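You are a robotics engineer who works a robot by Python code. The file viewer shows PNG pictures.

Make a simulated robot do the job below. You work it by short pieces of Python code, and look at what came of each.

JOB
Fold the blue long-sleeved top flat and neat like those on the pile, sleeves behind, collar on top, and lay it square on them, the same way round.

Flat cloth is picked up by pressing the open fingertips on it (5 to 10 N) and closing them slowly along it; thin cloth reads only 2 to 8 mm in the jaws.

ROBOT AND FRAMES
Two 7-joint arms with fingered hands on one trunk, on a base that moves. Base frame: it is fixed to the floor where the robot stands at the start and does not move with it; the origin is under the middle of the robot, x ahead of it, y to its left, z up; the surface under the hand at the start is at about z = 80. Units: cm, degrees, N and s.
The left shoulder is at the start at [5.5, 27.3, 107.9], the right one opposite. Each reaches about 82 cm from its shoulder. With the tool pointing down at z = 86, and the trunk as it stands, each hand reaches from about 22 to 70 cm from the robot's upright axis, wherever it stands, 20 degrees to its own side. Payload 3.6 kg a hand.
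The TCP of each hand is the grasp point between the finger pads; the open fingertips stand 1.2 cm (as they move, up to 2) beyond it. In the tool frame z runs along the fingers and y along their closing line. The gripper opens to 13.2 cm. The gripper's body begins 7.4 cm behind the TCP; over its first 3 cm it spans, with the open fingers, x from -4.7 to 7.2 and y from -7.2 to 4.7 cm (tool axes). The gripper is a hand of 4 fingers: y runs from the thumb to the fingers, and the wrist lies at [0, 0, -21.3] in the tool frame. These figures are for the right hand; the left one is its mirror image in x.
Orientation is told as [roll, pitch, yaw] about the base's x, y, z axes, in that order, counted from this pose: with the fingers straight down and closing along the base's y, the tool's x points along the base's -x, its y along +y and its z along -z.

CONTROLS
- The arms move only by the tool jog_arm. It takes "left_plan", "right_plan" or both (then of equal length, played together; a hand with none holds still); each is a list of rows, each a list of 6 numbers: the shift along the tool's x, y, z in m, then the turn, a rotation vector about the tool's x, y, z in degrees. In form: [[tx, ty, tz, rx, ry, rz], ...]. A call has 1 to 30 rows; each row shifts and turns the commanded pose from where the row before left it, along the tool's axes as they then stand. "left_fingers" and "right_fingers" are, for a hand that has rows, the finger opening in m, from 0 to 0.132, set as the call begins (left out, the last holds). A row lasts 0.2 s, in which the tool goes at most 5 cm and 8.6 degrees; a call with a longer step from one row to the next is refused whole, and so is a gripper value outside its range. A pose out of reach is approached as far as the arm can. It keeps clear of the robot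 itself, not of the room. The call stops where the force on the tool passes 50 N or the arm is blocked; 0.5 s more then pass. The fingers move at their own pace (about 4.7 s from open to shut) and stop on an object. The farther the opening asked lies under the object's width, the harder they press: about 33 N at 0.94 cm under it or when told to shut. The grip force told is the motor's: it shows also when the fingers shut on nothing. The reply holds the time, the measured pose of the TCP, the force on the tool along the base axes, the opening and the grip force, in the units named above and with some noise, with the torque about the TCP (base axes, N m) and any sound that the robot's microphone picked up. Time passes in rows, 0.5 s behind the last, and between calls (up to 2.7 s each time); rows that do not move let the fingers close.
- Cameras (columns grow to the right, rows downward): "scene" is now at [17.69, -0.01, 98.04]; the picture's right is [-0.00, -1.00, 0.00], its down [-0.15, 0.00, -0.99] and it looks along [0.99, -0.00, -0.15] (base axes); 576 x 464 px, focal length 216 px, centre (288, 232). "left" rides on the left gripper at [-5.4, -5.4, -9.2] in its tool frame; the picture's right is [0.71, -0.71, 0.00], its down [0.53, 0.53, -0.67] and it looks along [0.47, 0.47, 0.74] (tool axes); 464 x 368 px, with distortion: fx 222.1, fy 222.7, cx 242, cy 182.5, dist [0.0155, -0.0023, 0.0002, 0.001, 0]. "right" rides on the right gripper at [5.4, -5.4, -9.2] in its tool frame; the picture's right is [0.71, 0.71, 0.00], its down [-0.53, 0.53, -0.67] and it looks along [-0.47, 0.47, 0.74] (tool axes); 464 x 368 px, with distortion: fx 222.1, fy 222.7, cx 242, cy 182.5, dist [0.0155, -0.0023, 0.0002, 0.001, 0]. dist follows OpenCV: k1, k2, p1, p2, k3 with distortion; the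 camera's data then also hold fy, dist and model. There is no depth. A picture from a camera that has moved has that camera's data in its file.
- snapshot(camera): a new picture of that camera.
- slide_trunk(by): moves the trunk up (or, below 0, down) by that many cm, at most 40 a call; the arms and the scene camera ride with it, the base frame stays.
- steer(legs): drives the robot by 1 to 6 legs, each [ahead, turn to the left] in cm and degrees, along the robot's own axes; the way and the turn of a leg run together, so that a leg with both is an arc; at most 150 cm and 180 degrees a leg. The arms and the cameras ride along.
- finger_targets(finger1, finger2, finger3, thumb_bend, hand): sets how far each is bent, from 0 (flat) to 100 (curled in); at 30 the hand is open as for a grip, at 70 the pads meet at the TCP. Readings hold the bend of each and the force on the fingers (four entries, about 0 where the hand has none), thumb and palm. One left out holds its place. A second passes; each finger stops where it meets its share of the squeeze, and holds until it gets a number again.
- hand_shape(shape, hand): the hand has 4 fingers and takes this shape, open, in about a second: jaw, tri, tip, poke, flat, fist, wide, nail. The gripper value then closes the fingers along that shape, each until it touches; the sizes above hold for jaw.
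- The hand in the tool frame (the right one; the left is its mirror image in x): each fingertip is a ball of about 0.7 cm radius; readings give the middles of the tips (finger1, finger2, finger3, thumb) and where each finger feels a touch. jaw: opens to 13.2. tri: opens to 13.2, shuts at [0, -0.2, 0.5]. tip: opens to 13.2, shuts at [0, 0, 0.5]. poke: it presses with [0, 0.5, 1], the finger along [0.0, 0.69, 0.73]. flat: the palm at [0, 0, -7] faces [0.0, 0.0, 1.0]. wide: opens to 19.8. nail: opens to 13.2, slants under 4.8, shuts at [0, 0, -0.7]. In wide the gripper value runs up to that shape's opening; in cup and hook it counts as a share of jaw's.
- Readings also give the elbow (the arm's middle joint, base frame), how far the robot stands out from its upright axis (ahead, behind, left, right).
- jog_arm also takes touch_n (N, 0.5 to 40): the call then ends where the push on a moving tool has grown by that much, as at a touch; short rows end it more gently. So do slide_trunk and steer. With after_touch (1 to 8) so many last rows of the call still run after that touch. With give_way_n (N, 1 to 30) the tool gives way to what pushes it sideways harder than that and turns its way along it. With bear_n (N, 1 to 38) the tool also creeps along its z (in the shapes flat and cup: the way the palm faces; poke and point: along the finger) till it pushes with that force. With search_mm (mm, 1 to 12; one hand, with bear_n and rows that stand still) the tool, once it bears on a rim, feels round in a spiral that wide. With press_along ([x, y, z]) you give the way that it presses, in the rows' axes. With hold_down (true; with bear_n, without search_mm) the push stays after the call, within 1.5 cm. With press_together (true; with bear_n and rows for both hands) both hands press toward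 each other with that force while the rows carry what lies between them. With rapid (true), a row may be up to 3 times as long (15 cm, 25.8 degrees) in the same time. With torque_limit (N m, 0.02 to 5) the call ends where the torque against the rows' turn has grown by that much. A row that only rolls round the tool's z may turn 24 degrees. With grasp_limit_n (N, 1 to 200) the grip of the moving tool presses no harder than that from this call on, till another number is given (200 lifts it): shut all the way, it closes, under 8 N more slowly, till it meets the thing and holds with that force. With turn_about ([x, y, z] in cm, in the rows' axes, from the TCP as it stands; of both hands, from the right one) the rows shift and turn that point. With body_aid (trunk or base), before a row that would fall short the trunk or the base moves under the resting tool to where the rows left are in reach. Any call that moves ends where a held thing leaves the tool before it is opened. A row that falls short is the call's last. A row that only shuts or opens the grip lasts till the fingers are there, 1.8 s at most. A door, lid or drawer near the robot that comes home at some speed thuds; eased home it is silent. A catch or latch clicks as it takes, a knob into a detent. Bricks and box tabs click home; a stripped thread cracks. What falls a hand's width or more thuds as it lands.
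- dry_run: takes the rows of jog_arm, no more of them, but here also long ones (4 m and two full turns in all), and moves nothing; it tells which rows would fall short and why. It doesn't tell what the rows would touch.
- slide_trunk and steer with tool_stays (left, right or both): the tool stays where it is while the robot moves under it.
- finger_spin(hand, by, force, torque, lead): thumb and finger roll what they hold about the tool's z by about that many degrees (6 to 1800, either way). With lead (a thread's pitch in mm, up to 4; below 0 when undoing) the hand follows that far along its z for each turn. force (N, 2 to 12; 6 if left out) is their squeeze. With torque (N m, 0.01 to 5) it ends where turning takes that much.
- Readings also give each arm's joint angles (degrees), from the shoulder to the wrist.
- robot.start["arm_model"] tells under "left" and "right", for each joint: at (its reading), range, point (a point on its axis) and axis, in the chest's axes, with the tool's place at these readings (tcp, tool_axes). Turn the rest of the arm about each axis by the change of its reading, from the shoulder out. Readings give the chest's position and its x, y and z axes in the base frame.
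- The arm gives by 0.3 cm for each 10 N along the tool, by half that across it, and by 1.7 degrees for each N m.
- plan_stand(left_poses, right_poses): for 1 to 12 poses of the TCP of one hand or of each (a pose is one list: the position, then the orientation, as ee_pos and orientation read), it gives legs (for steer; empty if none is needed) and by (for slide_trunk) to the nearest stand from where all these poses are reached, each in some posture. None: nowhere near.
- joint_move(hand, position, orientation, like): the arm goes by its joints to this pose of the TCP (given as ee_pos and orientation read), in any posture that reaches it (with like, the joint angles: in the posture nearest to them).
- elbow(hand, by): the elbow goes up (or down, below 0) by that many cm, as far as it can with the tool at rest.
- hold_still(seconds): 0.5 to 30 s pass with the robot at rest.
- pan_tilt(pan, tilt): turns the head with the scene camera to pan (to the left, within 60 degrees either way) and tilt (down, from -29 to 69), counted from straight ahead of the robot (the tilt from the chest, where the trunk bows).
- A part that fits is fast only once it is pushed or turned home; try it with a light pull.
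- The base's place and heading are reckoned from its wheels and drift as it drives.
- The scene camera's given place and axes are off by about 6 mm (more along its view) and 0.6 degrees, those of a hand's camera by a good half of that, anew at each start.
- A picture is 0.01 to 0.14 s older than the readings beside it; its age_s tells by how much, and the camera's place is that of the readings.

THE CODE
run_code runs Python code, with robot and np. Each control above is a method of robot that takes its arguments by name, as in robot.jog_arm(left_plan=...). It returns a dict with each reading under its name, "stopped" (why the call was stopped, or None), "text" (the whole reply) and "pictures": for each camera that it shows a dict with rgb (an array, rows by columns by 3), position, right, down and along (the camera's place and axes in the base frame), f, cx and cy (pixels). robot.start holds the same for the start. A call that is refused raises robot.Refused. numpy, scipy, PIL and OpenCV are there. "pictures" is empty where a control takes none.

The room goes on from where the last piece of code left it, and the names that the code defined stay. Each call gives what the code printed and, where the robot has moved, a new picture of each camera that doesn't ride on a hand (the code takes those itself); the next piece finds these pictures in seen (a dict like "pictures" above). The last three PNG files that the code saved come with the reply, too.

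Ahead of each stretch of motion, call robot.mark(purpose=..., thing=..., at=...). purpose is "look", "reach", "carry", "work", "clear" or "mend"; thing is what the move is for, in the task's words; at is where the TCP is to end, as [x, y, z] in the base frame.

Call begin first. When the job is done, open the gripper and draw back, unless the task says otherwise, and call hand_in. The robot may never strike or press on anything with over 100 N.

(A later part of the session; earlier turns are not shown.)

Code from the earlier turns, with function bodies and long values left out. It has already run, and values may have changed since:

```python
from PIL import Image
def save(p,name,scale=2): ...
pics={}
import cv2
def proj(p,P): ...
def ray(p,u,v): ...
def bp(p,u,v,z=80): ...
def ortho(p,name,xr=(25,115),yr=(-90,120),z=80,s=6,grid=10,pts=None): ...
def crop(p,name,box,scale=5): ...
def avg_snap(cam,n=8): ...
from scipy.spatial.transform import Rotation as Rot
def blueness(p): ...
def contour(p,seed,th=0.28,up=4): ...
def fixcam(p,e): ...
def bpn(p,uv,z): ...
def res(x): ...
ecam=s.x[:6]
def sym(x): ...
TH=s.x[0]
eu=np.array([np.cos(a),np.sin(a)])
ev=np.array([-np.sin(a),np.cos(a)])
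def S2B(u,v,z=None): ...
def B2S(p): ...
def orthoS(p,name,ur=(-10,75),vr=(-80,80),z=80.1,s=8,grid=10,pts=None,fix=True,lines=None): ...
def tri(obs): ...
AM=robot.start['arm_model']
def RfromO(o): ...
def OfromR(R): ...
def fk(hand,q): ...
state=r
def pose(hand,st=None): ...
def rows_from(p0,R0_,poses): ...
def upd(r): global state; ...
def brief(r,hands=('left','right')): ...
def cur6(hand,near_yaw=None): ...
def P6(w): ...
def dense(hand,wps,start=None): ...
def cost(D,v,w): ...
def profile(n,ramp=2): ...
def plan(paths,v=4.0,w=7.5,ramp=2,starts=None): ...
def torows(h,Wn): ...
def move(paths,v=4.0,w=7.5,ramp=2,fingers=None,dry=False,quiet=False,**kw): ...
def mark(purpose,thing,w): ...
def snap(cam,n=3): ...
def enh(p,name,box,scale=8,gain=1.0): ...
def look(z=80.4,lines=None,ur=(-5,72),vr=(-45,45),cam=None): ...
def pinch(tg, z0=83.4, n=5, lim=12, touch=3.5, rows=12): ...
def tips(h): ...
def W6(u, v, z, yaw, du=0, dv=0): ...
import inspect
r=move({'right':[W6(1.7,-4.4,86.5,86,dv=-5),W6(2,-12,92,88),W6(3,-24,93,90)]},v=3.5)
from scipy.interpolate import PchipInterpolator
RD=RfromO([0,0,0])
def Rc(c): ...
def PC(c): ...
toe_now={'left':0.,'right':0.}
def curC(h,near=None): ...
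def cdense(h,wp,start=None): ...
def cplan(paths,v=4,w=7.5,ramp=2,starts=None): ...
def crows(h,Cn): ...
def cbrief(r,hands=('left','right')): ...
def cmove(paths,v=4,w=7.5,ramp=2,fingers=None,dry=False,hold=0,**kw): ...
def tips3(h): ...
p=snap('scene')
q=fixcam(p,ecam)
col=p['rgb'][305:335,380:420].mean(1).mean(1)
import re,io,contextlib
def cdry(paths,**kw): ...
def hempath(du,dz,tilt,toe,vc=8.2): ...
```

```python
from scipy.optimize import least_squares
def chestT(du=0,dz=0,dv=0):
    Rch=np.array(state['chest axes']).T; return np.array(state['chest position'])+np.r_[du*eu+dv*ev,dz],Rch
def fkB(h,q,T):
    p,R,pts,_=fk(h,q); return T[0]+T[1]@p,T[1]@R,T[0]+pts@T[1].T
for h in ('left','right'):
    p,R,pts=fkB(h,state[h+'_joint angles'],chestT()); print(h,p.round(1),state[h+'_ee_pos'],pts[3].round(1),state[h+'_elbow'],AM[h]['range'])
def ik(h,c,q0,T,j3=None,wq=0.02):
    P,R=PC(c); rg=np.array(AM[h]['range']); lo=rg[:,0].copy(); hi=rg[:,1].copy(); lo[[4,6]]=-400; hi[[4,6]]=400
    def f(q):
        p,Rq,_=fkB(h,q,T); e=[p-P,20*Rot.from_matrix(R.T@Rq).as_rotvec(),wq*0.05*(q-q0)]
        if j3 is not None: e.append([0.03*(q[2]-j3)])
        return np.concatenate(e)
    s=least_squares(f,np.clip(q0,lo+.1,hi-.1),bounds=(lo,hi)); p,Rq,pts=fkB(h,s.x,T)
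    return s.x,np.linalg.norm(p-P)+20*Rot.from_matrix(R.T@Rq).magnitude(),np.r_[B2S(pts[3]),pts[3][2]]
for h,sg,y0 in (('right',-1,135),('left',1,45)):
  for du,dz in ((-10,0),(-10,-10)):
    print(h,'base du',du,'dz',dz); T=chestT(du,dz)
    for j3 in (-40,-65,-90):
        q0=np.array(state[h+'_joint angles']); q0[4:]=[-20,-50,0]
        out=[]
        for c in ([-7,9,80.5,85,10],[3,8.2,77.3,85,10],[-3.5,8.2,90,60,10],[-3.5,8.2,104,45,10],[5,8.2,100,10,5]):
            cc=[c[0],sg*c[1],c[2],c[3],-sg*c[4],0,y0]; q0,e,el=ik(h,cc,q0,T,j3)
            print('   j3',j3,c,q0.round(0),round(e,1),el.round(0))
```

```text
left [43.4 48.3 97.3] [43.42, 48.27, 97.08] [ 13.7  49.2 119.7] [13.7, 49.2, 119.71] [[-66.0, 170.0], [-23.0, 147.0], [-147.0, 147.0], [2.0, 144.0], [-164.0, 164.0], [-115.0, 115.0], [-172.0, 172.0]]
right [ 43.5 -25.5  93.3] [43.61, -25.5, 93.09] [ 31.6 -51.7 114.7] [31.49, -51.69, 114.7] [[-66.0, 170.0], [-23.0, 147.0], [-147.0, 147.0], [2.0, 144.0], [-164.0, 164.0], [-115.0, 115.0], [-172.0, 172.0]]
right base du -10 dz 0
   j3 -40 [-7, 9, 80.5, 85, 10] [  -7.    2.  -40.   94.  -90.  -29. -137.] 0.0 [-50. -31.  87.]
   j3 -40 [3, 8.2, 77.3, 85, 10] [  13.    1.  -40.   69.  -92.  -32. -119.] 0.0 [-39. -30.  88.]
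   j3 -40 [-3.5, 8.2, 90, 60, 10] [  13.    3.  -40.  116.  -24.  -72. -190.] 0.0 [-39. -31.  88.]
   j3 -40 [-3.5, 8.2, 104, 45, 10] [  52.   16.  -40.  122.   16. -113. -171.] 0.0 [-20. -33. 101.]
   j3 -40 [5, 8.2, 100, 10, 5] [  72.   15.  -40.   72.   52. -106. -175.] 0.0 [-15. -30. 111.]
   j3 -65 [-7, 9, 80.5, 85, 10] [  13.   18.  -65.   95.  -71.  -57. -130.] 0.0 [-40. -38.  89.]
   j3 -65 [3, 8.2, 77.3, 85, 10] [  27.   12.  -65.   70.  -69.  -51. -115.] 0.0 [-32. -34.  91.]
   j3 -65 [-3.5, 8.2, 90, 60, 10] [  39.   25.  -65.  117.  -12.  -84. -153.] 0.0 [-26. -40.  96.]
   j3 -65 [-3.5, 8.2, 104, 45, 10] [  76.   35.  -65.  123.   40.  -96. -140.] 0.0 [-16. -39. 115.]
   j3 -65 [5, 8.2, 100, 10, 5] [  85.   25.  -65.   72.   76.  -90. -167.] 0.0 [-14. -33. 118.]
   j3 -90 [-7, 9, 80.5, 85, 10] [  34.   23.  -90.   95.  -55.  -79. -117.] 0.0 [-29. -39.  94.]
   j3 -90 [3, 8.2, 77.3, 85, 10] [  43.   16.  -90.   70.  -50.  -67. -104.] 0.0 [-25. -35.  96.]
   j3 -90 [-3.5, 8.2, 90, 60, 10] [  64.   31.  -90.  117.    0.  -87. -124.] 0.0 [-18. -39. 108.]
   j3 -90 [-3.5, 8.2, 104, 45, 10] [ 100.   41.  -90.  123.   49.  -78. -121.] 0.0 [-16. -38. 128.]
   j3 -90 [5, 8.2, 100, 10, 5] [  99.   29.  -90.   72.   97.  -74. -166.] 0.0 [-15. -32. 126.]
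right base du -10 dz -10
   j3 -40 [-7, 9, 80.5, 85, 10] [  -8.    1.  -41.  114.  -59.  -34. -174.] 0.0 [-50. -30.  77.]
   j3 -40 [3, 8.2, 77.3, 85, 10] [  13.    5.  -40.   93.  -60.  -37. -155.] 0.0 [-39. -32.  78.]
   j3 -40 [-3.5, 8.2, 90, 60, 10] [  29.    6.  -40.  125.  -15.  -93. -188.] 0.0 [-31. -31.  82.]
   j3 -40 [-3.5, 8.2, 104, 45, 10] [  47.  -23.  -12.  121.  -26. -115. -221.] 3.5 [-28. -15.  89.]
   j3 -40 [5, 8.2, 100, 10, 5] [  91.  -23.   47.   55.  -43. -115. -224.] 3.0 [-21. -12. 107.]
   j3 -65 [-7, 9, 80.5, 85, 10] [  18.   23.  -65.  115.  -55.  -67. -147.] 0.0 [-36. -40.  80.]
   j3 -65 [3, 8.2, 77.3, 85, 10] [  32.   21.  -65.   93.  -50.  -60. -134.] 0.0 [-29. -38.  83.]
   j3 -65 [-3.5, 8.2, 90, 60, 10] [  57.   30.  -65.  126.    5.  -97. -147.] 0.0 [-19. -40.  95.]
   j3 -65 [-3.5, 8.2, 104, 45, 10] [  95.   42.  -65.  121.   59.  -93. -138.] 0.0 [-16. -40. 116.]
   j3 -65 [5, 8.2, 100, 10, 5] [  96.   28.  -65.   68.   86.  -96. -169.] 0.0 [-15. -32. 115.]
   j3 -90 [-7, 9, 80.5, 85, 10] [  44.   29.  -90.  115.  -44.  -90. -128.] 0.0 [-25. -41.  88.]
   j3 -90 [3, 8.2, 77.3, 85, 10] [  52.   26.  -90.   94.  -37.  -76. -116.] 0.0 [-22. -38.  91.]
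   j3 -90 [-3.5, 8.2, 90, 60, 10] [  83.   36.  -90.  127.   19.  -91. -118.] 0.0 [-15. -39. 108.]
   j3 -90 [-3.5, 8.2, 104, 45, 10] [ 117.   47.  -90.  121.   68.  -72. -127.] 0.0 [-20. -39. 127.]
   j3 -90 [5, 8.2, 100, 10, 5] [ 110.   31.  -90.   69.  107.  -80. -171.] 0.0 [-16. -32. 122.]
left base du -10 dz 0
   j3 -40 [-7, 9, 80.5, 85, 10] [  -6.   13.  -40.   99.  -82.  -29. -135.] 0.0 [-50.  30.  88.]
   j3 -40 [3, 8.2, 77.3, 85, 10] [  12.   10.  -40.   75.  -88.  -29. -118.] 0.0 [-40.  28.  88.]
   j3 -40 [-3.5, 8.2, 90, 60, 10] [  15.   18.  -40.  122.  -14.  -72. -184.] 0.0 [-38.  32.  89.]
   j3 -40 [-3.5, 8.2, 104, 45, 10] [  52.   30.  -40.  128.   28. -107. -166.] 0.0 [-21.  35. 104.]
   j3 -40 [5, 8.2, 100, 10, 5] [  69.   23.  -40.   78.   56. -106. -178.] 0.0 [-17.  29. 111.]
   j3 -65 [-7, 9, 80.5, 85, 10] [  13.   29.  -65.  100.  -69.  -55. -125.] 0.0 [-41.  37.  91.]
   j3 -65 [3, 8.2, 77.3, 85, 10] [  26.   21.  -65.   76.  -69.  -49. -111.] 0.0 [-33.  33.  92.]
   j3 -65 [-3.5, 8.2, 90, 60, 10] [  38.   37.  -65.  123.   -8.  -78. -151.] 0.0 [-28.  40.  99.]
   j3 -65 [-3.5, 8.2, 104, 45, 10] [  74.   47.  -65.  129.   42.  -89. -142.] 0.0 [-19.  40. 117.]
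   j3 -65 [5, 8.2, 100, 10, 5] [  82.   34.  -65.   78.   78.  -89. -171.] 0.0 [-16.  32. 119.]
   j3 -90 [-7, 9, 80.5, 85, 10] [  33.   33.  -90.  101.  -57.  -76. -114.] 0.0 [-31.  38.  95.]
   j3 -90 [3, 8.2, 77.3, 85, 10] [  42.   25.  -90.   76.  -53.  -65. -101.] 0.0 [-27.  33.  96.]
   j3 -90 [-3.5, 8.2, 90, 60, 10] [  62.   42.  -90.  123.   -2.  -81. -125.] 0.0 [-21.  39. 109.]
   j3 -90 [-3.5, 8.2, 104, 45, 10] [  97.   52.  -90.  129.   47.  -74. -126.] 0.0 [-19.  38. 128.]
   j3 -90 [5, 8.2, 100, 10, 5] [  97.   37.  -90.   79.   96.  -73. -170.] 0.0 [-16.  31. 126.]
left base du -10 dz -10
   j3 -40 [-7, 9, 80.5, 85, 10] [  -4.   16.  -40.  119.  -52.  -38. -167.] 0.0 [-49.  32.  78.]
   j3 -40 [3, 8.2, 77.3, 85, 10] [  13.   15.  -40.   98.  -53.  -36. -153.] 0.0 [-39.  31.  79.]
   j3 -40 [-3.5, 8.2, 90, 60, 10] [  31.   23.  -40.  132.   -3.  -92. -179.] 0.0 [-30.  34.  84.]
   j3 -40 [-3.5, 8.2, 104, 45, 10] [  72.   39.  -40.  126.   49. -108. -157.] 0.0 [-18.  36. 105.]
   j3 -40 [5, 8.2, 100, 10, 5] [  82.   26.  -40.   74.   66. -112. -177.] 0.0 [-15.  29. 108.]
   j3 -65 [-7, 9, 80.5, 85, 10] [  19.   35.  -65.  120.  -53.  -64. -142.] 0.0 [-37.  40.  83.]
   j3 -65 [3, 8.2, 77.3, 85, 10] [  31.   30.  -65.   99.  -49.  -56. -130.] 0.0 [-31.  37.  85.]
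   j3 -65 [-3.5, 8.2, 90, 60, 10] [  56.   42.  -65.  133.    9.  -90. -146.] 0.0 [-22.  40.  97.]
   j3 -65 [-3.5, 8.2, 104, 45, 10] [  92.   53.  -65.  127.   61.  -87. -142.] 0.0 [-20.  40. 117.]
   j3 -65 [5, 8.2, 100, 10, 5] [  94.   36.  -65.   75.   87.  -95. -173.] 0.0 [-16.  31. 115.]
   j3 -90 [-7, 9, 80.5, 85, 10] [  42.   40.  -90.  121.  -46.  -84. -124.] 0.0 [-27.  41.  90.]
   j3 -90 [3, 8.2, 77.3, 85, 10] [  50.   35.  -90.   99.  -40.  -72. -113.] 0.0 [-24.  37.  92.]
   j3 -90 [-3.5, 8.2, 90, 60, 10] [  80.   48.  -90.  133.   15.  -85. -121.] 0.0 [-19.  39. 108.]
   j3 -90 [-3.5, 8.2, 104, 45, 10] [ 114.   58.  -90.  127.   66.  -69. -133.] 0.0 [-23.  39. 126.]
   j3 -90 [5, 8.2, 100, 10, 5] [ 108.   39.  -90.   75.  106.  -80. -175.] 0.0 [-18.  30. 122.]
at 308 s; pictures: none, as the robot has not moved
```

```python
mark('reach','hem of the blue top',[-8,0,81])
r=upd(robot.steer(legs=[[-10,-0.7]])); cbrief(r)
T=chestT(); QT={}
PRE={'left':[-8.5,9.3,81.5,84,-7,0,135],'right':[-8.5,-9.0,81.5,84,7,0,45]}
for h in ('right','left'):
    q1=np.array(state[h+'_joint angles']); q0=q1.copy(); q0[4:]=[-60,-50,-35]
    q,e,el=ik(h,PRE[h],q0,T,-68); QT[h]=q; print(h,q.round(0),e,el.round(0))
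    for s in np.linspace(0,1,9):
        p,R,pts=fkB(h,q1+(q-q1)*s,T); print('  ',round(s,2),B2S(p).round(1),p[2].round(1),'dir',np.r_[R[:2,2]@eu,R[:2,2]@ev,R[2,2]].round(2))
```

```text
t 309.8 stopped: None axis [-50.1  -3.3] hd -0.3 chest z 118.24
  left [-1.1, 48.9, 97.0, 3.2, 0.0, 7.1, 66.8] F [0.1, 0.9, 0.0] w 5.05 gf 0.0 ff [0.1, 0.0, 0.1, 0.0, 0.0, 0.1] elb [-31.  52.] 119.69 q [58.4, 79.5, -56.6, 84.3, -96.3, 86.1, -4.8]
  right [-6.9, -24.7, 93.0, -0.2, 0.0, -0.2, 89.2] F [-0.3, 0.0, 0.4] w 4.15 gf 0.2 ff [0.1, 0.0, 0.1, 0.0, 0.1, 0.0] elb [-21. -50.] 114.72 q [66.0, 53.9, -63.5, 108.9, -98.9, 90.7, 67.3]
right [ 13.  18. -68.  98. -68. -63. -43.] 0.00029036362413478267 [-40. -38.  89.]
   0.0 [ -7.  -24.7] 93.1 dir [-0. -0. -1.]
   0.12 [ -9.2 -16.1] 89.1 dir [-0.06  0.35 -0.94]
   0.25 [-11.1  -8.3] 87.7 dir [-0.08  0.65 -0.75]
   0.38 [-11.7  -2.4] 88.3 dir [-0.    0.87 -0.5 ]
   0.5 [-10.9   1.1] 89.6 dir [ 0.17  0.96 -0.24]
   0.62 [-9.   1.8] 90.1 dir [ 0.42  0.91 -0.04]
   0.75 [-7.1 -0.1] 89.0 dir [0.68 0.73 0.06]
   0.88 [-6.6 -4. ] 86.0 dir [0.89 0.46 0.03]
   1.0 [-8.5 -9. ] 81.5 dir [ 0.99  0.12 -0.1 ]
left [ 12.  30. -68. 105. -67. -63. -38.] 0.0002564990543784158 [-40.  38.  91.]
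   0.0 [-1.2 48.9] 97.2 dir [ 0.06  0.12 -0.99]
   0.12 [ 1.6 39.8] 90.1 dir [ 0.19 -0.12 -0.97]
   0.25 [ 2.3 30.2] 85.1 dir [ 0.29 -0.38 -0.88]
   0.38 [ 1.6 21.3] 82.5 dir [ 0.39 -0.59 -0.71]
   0.5 [ 0.3 14.3] 81.9 dir [ 0.5  -0.72 -0.49]
   0.62 [-1.3  9.6] 82.4 dir [ 0.63 -0.72 -0.27]
   0.75 [-2.9  7.6] 83.0 dir [ 0.79 -0.61 -0.11]
   0.88 [-5.1  7.8] 82.8 dir [ 0.92 -0.39 -0.05]
   1.0 [-8.5  9.3] 81.5 dir [ 0.99 -0.12 -0.1 ]
at 310 s; pictures: scene
```

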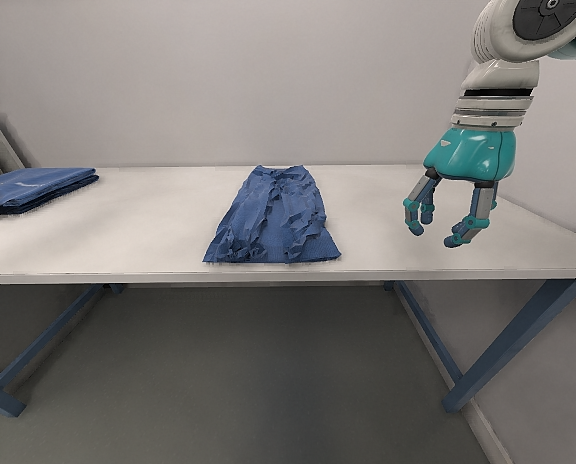

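```python
PRE={'left':[-9,15,91,80,-7,0,135],'right':[-9,-11,84,84,7,0,45]}
for h in ('right','left'):
    q1=np.array(state[h+'_joint angles']); q0=q1.copy(); q0[4:]=[-60,-50,-35]
    q,e,el=ik(h,PRE[h],q0,T,-66); QT[h]=q; print(h,q.round(0),e,el.round(0))
    for s in np.linspace(0,1,9):
        p,R,pts=fkB(h,q1+(q-q1)*s,T); print('  ',round(s,2),B2S(p).round(1),p[2].round(1),'dir',np.r_[R[:2,2]@eu,R[:2,2]@ev,R[2,2]].round(2))
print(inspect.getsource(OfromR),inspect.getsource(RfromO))
for h in PRE:
    R=Rc(PRE[h]); o=OfromR(R); print(o,np.abs(RfromO(o)-R).max())
```

```text
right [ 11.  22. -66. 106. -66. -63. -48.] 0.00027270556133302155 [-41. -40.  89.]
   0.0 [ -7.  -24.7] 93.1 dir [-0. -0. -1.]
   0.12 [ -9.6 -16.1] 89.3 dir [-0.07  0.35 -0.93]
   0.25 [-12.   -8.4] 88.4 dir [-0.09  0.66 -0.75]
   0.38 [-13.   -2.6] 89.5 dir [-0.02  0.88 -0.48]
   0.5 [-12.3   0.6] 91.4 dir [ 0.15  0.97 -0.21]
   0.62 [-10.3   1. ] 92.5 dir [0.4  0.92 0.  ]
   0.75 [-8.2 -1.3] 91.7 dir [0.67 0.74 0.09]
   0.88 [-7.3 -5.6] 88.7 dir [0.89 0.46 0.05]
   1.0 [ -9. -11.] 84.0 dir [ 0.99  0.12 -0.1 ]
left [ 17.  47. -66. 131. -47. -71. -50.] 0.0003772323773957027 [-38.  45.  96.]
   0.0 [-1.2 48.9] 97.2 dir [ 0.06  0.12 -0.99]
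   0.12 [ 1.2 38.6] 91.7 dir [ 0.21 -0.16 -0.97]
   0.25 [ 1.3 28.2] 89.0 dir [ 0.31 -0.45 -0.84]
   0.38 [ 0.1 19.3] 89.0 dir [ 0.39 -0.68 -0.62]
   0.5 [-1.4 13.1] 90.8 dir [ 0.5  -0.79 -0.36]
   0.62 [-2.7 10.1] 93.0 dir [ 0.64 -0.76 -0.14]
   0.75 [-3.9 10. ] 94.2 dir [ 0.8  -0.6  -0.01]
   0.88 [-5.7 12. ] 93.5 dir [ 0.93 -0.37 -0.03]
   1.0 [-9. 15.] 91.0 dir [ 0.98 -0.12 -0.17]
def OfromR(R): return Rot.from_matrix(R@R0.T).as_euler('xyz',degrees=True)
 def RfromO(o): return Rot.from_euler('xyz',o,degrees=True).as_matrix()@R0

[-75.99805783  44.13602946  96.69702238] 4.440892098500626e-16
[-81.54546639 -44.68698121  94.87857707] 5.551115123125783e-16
at 310 s; pictures: none, as the robot has not moved
```

```python
for h in ('right','left'):
    P,R=PC(PRE[h]); mark('reach','hem of the blue top',PRE[h][:3])
    r=upd(robot.joint_move(hand=h,position=[float(x) for x in P],orientation=[float(x) for x in OfromR(R)],like=[float(x) for x in QT[h]]))
    toe_now[h]=PRE[h][4]; cbrief(r,(h,))
    if r['stopped']: break
def both(u,v,z,tilt,toe=7,vc=0,dzr=0,dur=0):
    return {'left':[u,vc+v,z,tilt,-toe,0,135],'right':[u+dur,vc-v,z+dzr,tilt,toe,0,45]}
def path(*ws): return {h:[w[h] for w in ws] for h in ('left','right')}
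cmove(path(both(-6.5,8.6,80.8,85),both(3,8.2,80.2,85),both(3,8.2,77.3,85),both(-4,8.2,77.3,85)),dry=True)
save(snap('scene'),'s.png'); save(snap('right'),'r.png'); save(snap('left'),'l.png')
```

```text
t 313.8 stopped: None axis [-50.1  -3.3] hd -0.3 chest z 118.25
  right [-9.0, -11.1, 84.0, 84.0, 7.0, -0.1, 45.0] F [-0.2, -0.4, -1.1] w 4.15 gf 0.0 ff [0.1, 0.0, 0.0, 0.0, 0.1, 0.0] elb [-42. -40.] 88.81 q [9.2, 20.9, -64.1, 106.8, -66.6, -61.2, -49.4]
t 317.8 stopped: None axis [-50.1  -3.3] hd -0.3 chest z 118.24
  left [-9.1, 15.0, 91.0, 79.8, -7.0, 0.0, 134.9] F [2.1, 0.3, 1.2] w 5.05 gf 0.1 ff [0.0, 0.0, 0.1, 0.0, 0.0, 0.0] elb [-38.  45.] 96.31 q [16.7, 46.4, -65.0, 131.6, -46.2, -70.5, -51.2]
11 rows: every row is in reach
left fingertips at the last pose, as now bent (base frame): [[35.0, 8.4, 75.0], [34.7, 3.9, 75.0], [35.2, 3.9, 79.5], [35.3, 8.4, 79.5]]
right fingertips at the last pose, as now bent (base frame): [[36.3, -12.0, 75.2], [35.6, -8.1, 75.2], [35.8, -8.1, 79.1], [36.6, -11.9, 79.1]]
at 318 s; pictures: scene, s.png, r.png, l.png
```

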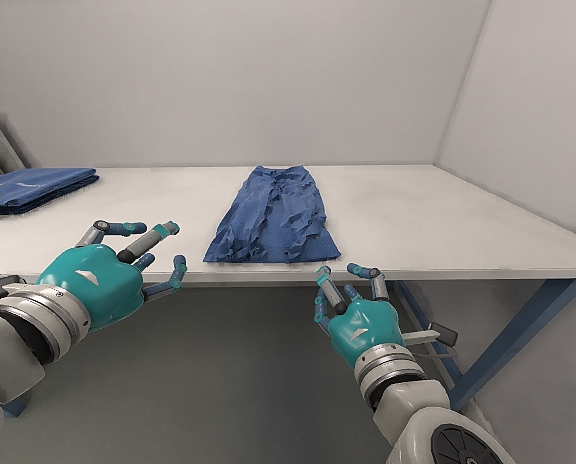

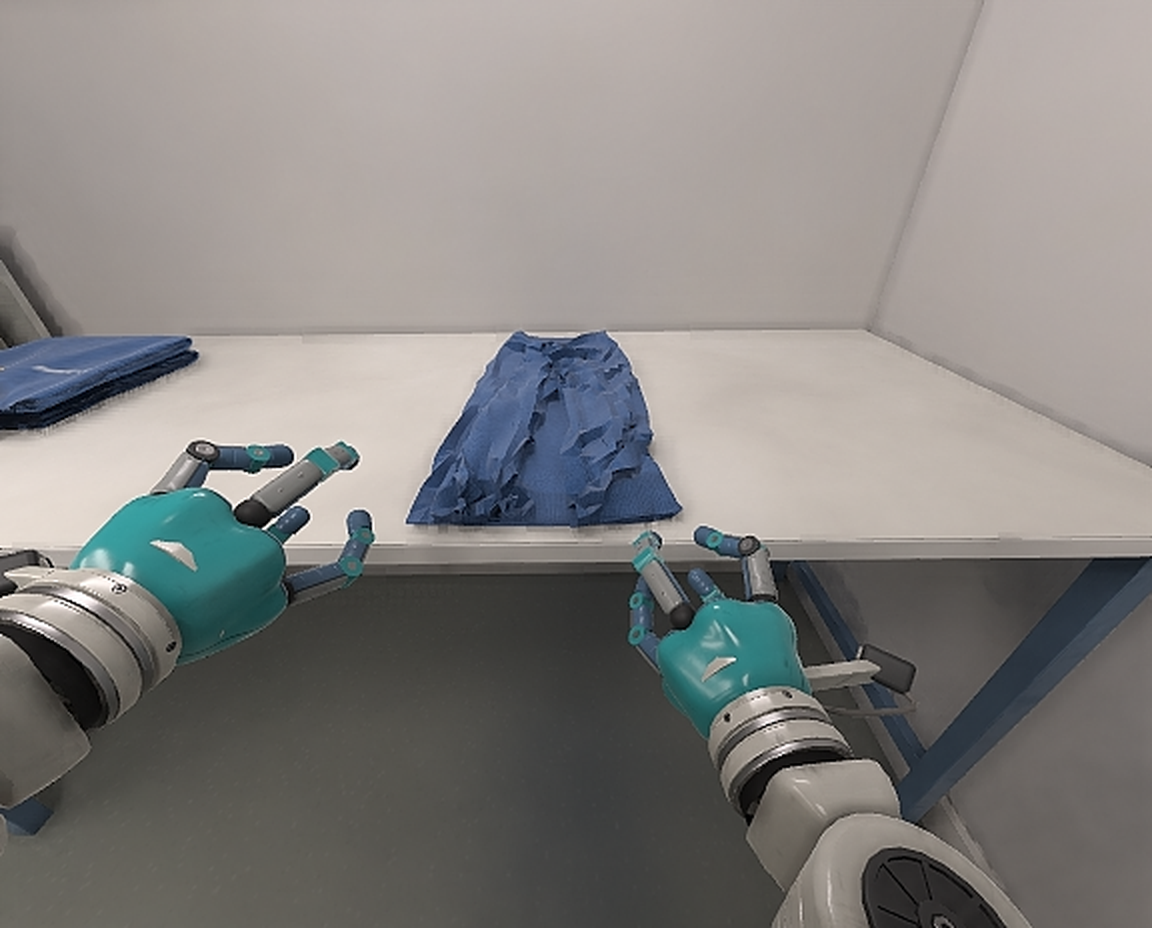

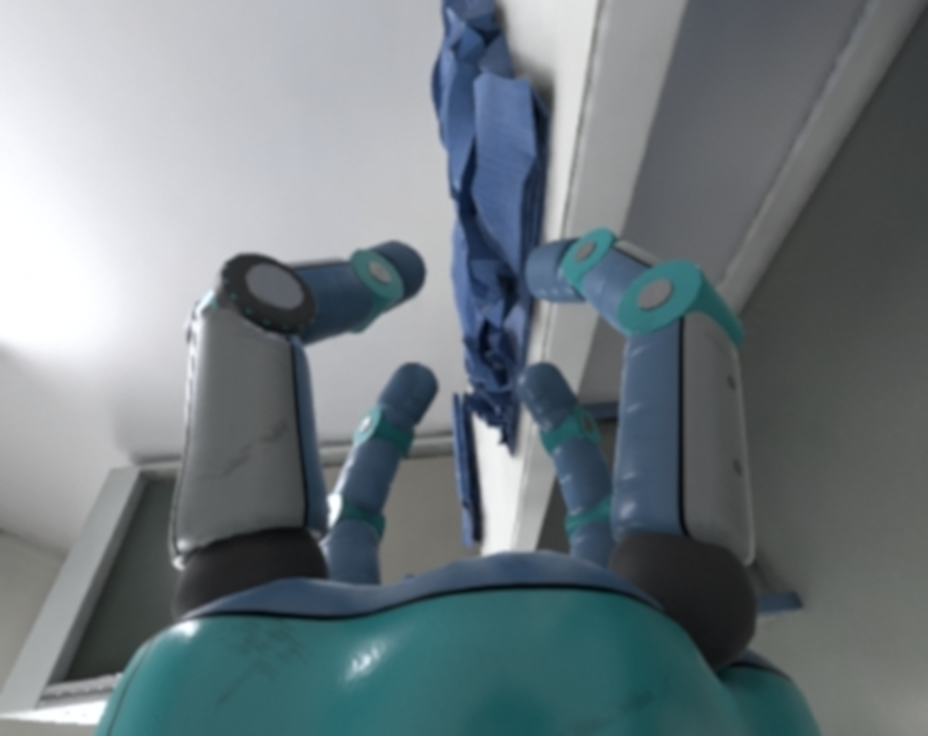

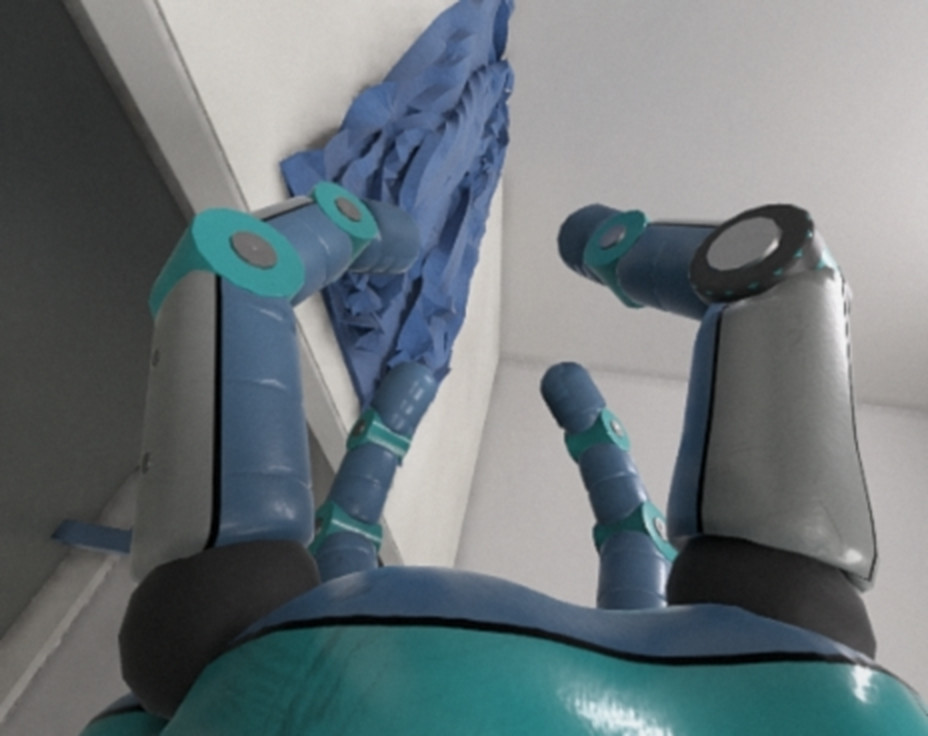

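```python
def side(p,name,az,el=0,f=600,W=1300,H=600,grid=None,pts=None):
    a=np.radians(az+TH); e=np.radians(el); fw=np.array([np.cos(a)*np.cos(e),np.sin(a)*np.cos(e),np.sin(e)]); rt=np.array([np.sin(a),-np.cos(a),0]); dn=np.cross(fw,rt)
    if 'dist' not in p: p=fixcam(p,ecam)
    X,Y=np.meshgrid(np.arange(W)-W/2,np.arange(H)-H/2); C=np.array(p['position'])
    P=C+fw+X[...,None]/f*rt+Y[...,None]/f*dn; uv=proj(p,P).astype(np.float32)
    im=cv2.remap(np.ascontiguousarray(p['rgb']),uv[...,0]-0.5,uv[...,1]-0.5,cv2.INTER_CUBIC)
    def px(q):
        d=S2B(*q)-C; return int(W/2+f*(d@rt)/(d@fw)),int(H/2+f*(d@dn)/(d@fw))
    for L,col in (grid or []):
        for a_,b_ in zip(L[:-1],L[1:]): cv2.line(im,px(a_),px(b_),col,1)
    for q in (pts or []): cv2.circle(im,px(q),3,(255,0,0),-1)
    if name: Image.fromarray(im).save(name)
    return im
pr=snap('right'); pl=snap('left'); print(B2S(pr['position']),pr['position'][2],B2S(pl['position']),pl['position'][2])
G=[([(-2.3,-16,z),(-2.3,30,z)],(255,0,0)) for z in (79.8,77.3)]
G+=[([(u,-8,z) for u in (0,68)],(0,255,0)) for z in (82,84)]+[([(u,-8,80),(u,-8,84)],(0,255,0)) for u in (0,10,20,30,50)]
side(pr,'r.png',35,-5,f=900,grid=G)
G=[([(-2.3,-30,z),(-2.3,20,z)],(255,0,0)) for z in (79.8,77.3)]
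side(pl,'l.png',-40,-15,f=900,grid=G)
```

```text
[-17.07014484 -19.74243791] 85.05 [-17.12051493  23.63863472] 92.69
at 318 s; pictures: r.png, l.png
```

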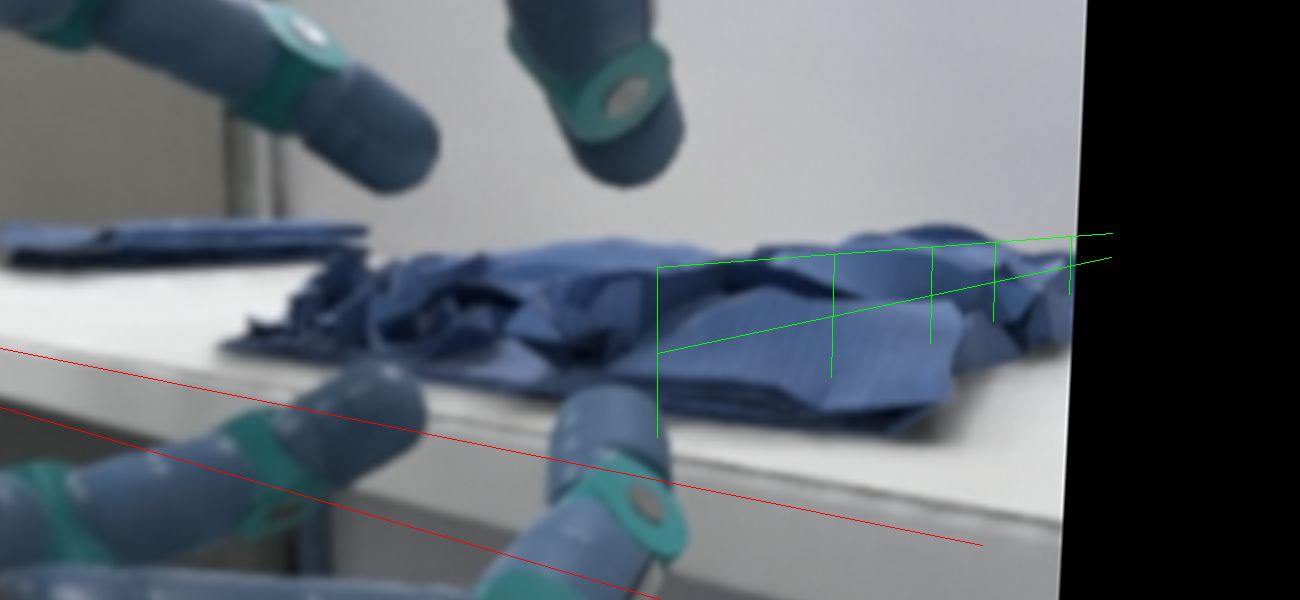

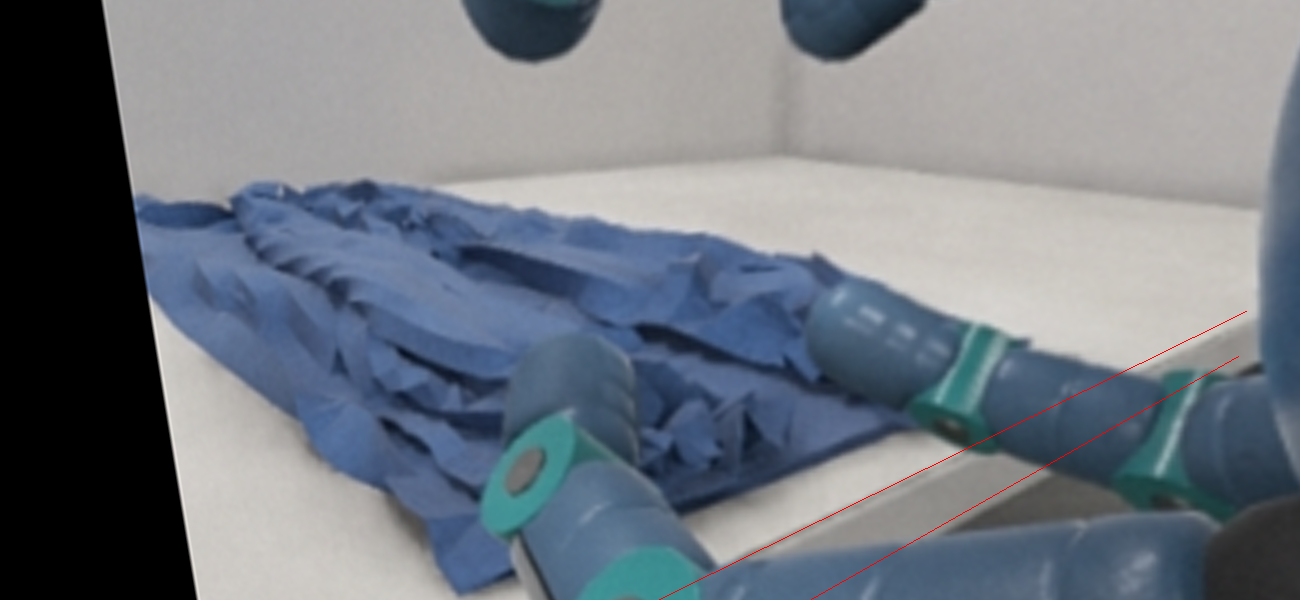

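```python
pics['r_e0']=pr; pics['l_e0']=pl
mark('reach','hem of the blue top',[2.5,0,78])
r=cmove(path(both(-5.5,8.3,80.0,86,dzr=0.4)),v=3,fingers={'left':11,'right':11},hold=4)
pr=snap('right'); pl=snap('left'); print(B2S(pr['position']),pr['position'][2],B2S(pl['position']),pl['position'][2])
G=[([(-2.3,-16,z),(-2.3,30,z)],(255,0,0)) for z in (79.8,77.3)]
side(pr,'r.png',45,0,f=600,H=800,grid=G)
G=[([(-2.3,-30,z),(-2.3,16,z)],(255,0,0)) for z in (79.8,77.3)]
side(pl,'l.png',-45,0,f=600,H=800,grid=G); save(snap('scene'),'s.png'); print(tips3('left'),tips3('right'))
```

```text
t 320.0 stopped: None axis [-50.1  -3.3] hd -0.3 chest z 118.29
  left [-5.4, 8.3, 80.0, 85.9, -7.0, 0.2, 135.1] F [2.2, 0.3, 1.2] w 11.0 gf 0.1 ff [0.0, 0.1, 0.0, 0.0, 0.0, 0.1] elb [-37.  36.] 91.2 q [18.7, 27.3, -71.3, 96.3, -66.7, -64.1, -31.5]
  right [-5.5, -8.3, 80.4, 86.0, 7.0, -0.2, 45.1] F [-0.5, -0.4, -1.1] w 10.95 gf 0.0 ff [0.0, 0.0, 0.0, 0.1, 0.1, 0.0] elb [-39. -36.] 88.6 q [14.0, 13.9, -64.2, 89.7, -72.5, -58.5, -38.8]
[-13.56503538 -16.95125399] 81.11 [-13.63266351  16.9295817 ] 80.65
[[-4.5 12.7 75.6]
 [-5.7  3.9 75.7]
 [-5.1  3.9 84.3]
 [-4.  12.5 84.3]] [[ -4.8 -12.6  76.1]
 [ -5.8  -4.   76.1]
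 [ -5.3  -3.9  84.6]
 [ -4.2 -12.5  84.8]]
at 320 s; pictures: scene, r.png, l.png, s.png
```

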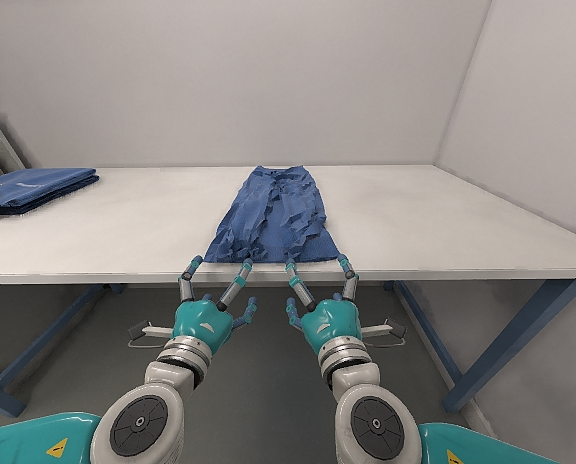

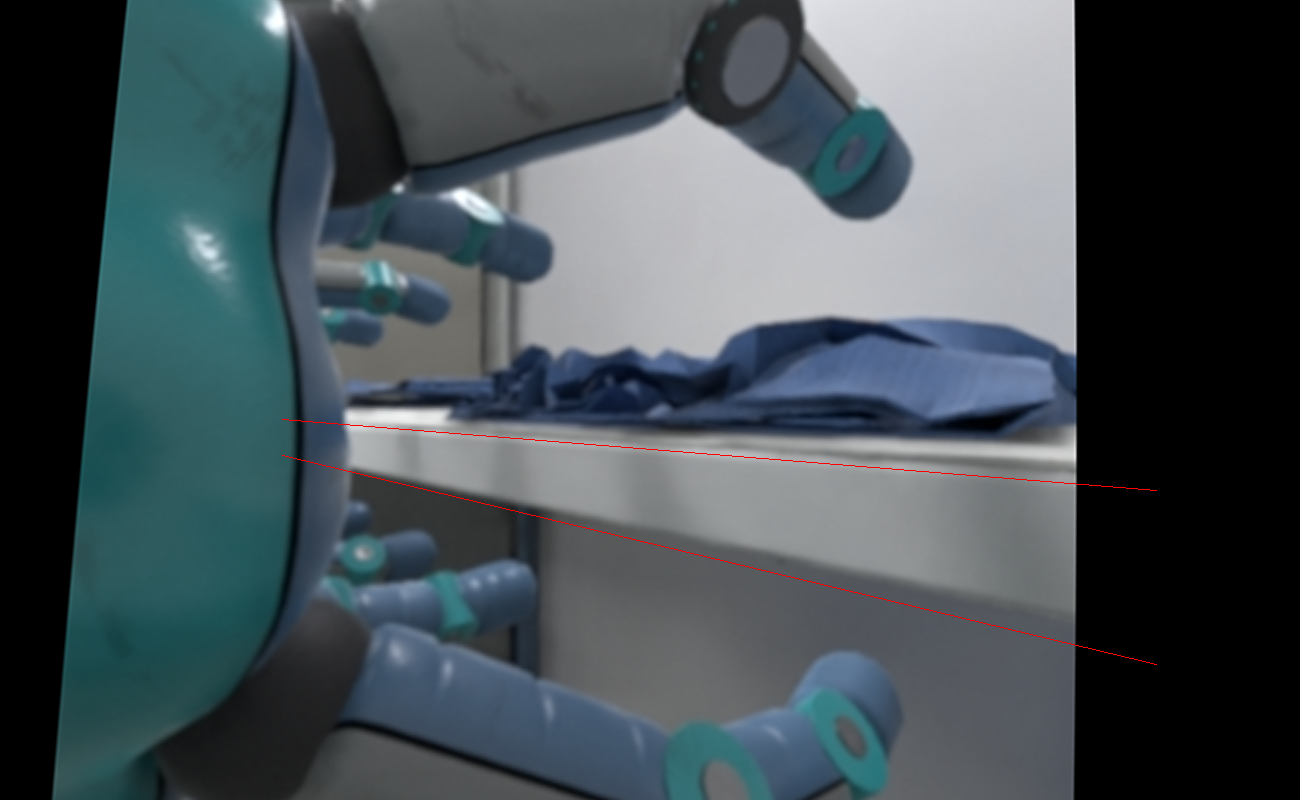

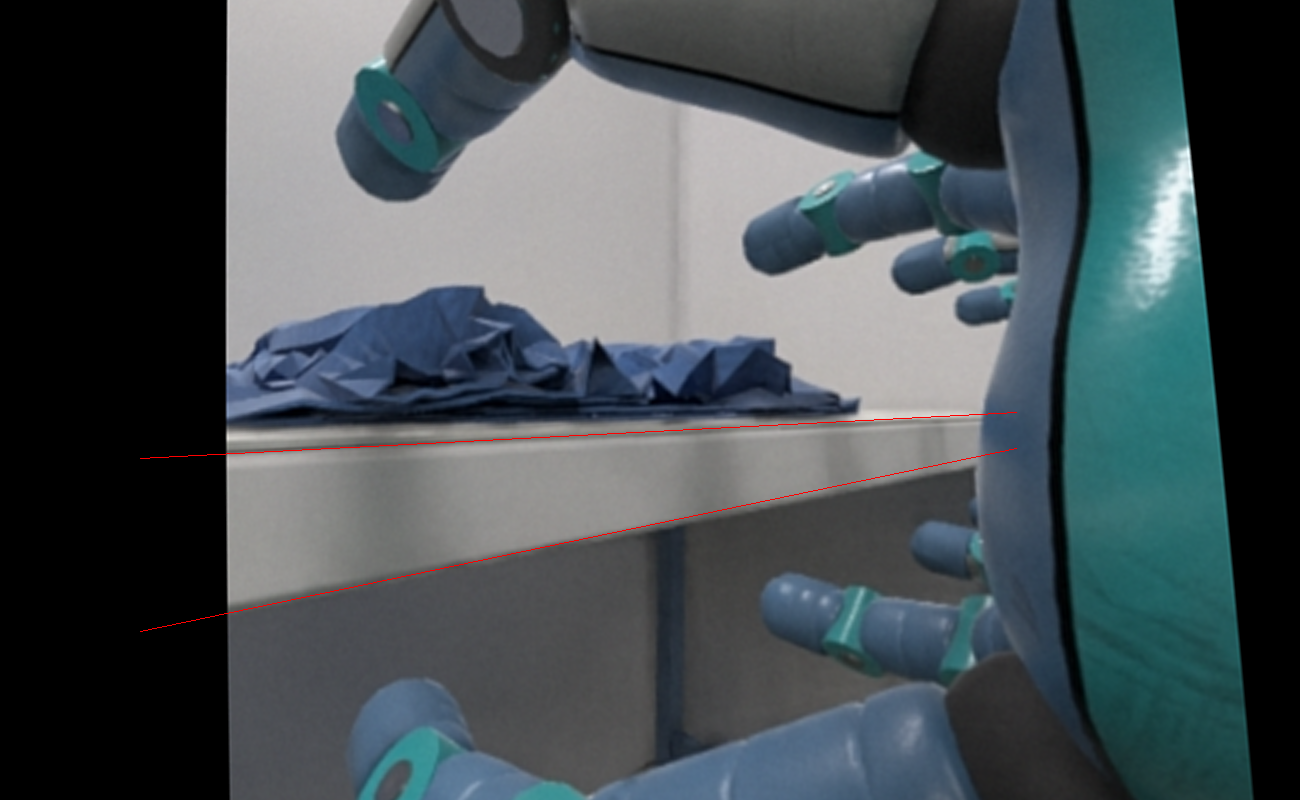

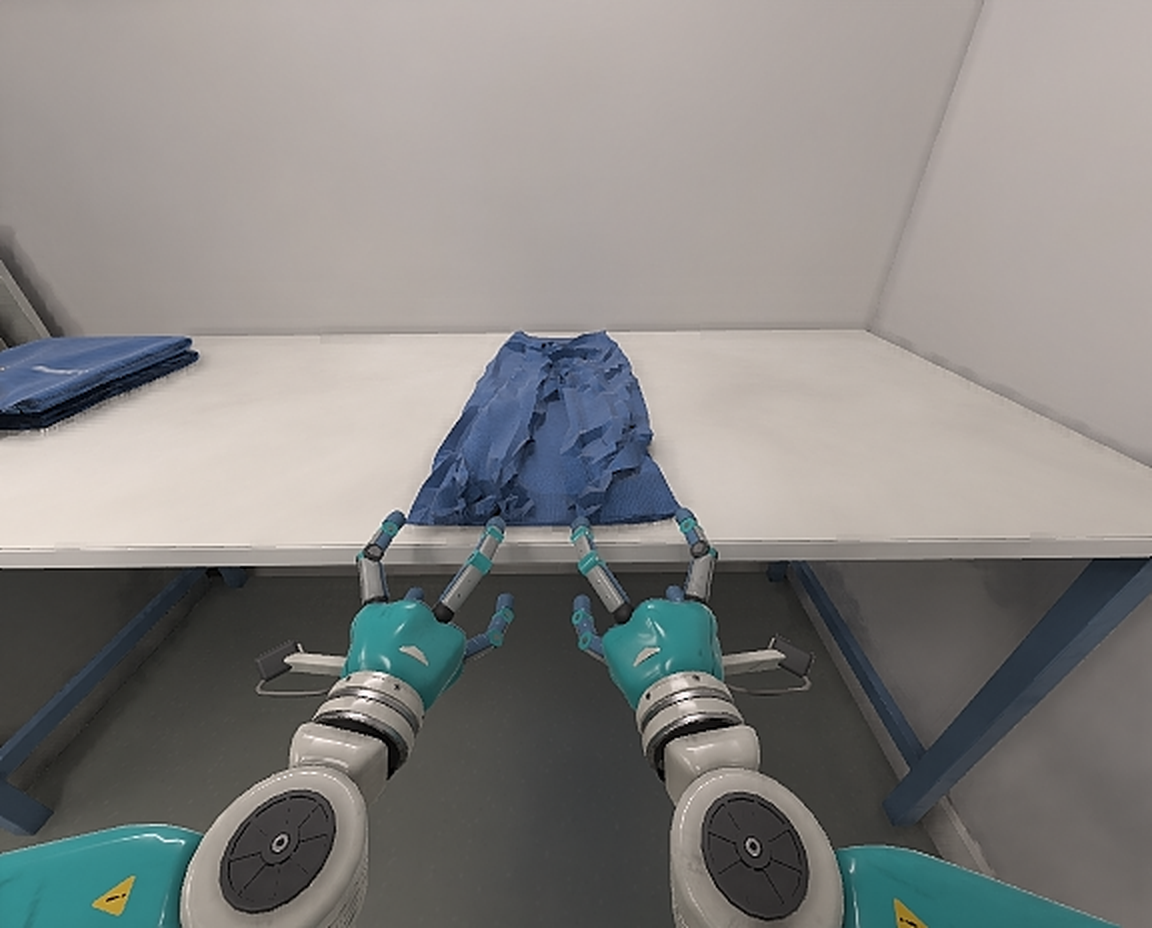

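```python
def views(az=45,f=600,H=700,el=0,scene=True,box=(150,140,420,330)):
    pr=snap('right'); pl=snap('left')
    a=side(pl,None,-az,el,f=f,W=1000,H=H); b=side(pr,None,az,el,f=f,W=1000,H=H)
    Image.fromarray(a).save('l.png'); Image.fromarray(b).save('r.png')
    if scene: crop(snap('scene'),'s.png',box,4)
    return pl,pr
r=cmove(path(both(0.5,8.2,80.0,87,toe=4.5,dzr=0.35),both(3.1,8.1,79.4,88,toe=4,dzr=0.3,dur=0.3)),v=1.5,touch_n=4)
if not r['stopped']:
    r=cmove(path(both(3.1,8.1,77.0,88,toe=4,dzr=0.3,dur=0.3)),v=0.25,ramp=1,touch_n=3.5)
print(tips3('left'),tips3('right'))
views();
```

```text
t 324.2 stopped: None axis [-50.1  -3.3] hd -0.3 chest z 118.28
  left [3.1, 8.1, 79.5, 88.2, -4.0, -0.3, 135.3] F [2.1, 0.2, 0.8] w 11.0 gf 0.0 ff [0.2, 0.1, 0.1, 0.0, 0.1, 0.1] elb [-32.  32.] 91.91 q [26.7, 20.7, -66.9, 78.6, -66.6, -58.7, -23.8]
  right [3.4, -8.1, 79.6, 87.7, 4.0, 0.2, 44.7] F [-1.3, -0.3, -1.7] w 10.95 gf 0.0 ff [0.6, 0.0, 0.1, 0.1, 0.1, 0.0] elb [-33. -32.] 90.42 q [25.1, 7.9, -60.2, 70.3, -72.4, -54.8, -28.6]
t 326.7 stopped: None axis [-50.1  -3.3] hd -0.3 chest z 118.28
  left [3.0, 8.1, 77.0, 88.1, -4.0, 0.3, 134.8] F [2.4, 0.3, 1.7] w 11.0 gf 0.1 ff [0.0, 0.1, 0.1, 0.0, 0.3, 0.0] elb [-32.  31.] 91.4 q [26.6, 18.1, -68.0, 71.8, -69.8, -58.7, -19.1]
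  right [3.4, -8.0, 77.3, 88.0, 4.0, 0.1, 45.3] F [-0.9, -0.2, -0.9] w 10.95 gf 0.0 ff [0.0, 0.1, 0.0, 0.0, 0.0, 0.0] elb [-33. -31.] 90.52 q [25.9, 5.9, -61.7, 62.8, -76.1, -55.2, -22.2]
[[ 3.8 12.6 72.6]
 [ 3.2  3.8 72.7]
 [ 3.4  3.7 81.4]
 [ 4.1 12.4 81.3]] [[  4.1 -12.4  73. ]
 [  3.5  -3.8  73. ]
 [  3.7  -3.7  81.5]
 [  4.3 -12.4  81.7]]
at 327 s; pictures: scene, l.png, r.png, s.png
```

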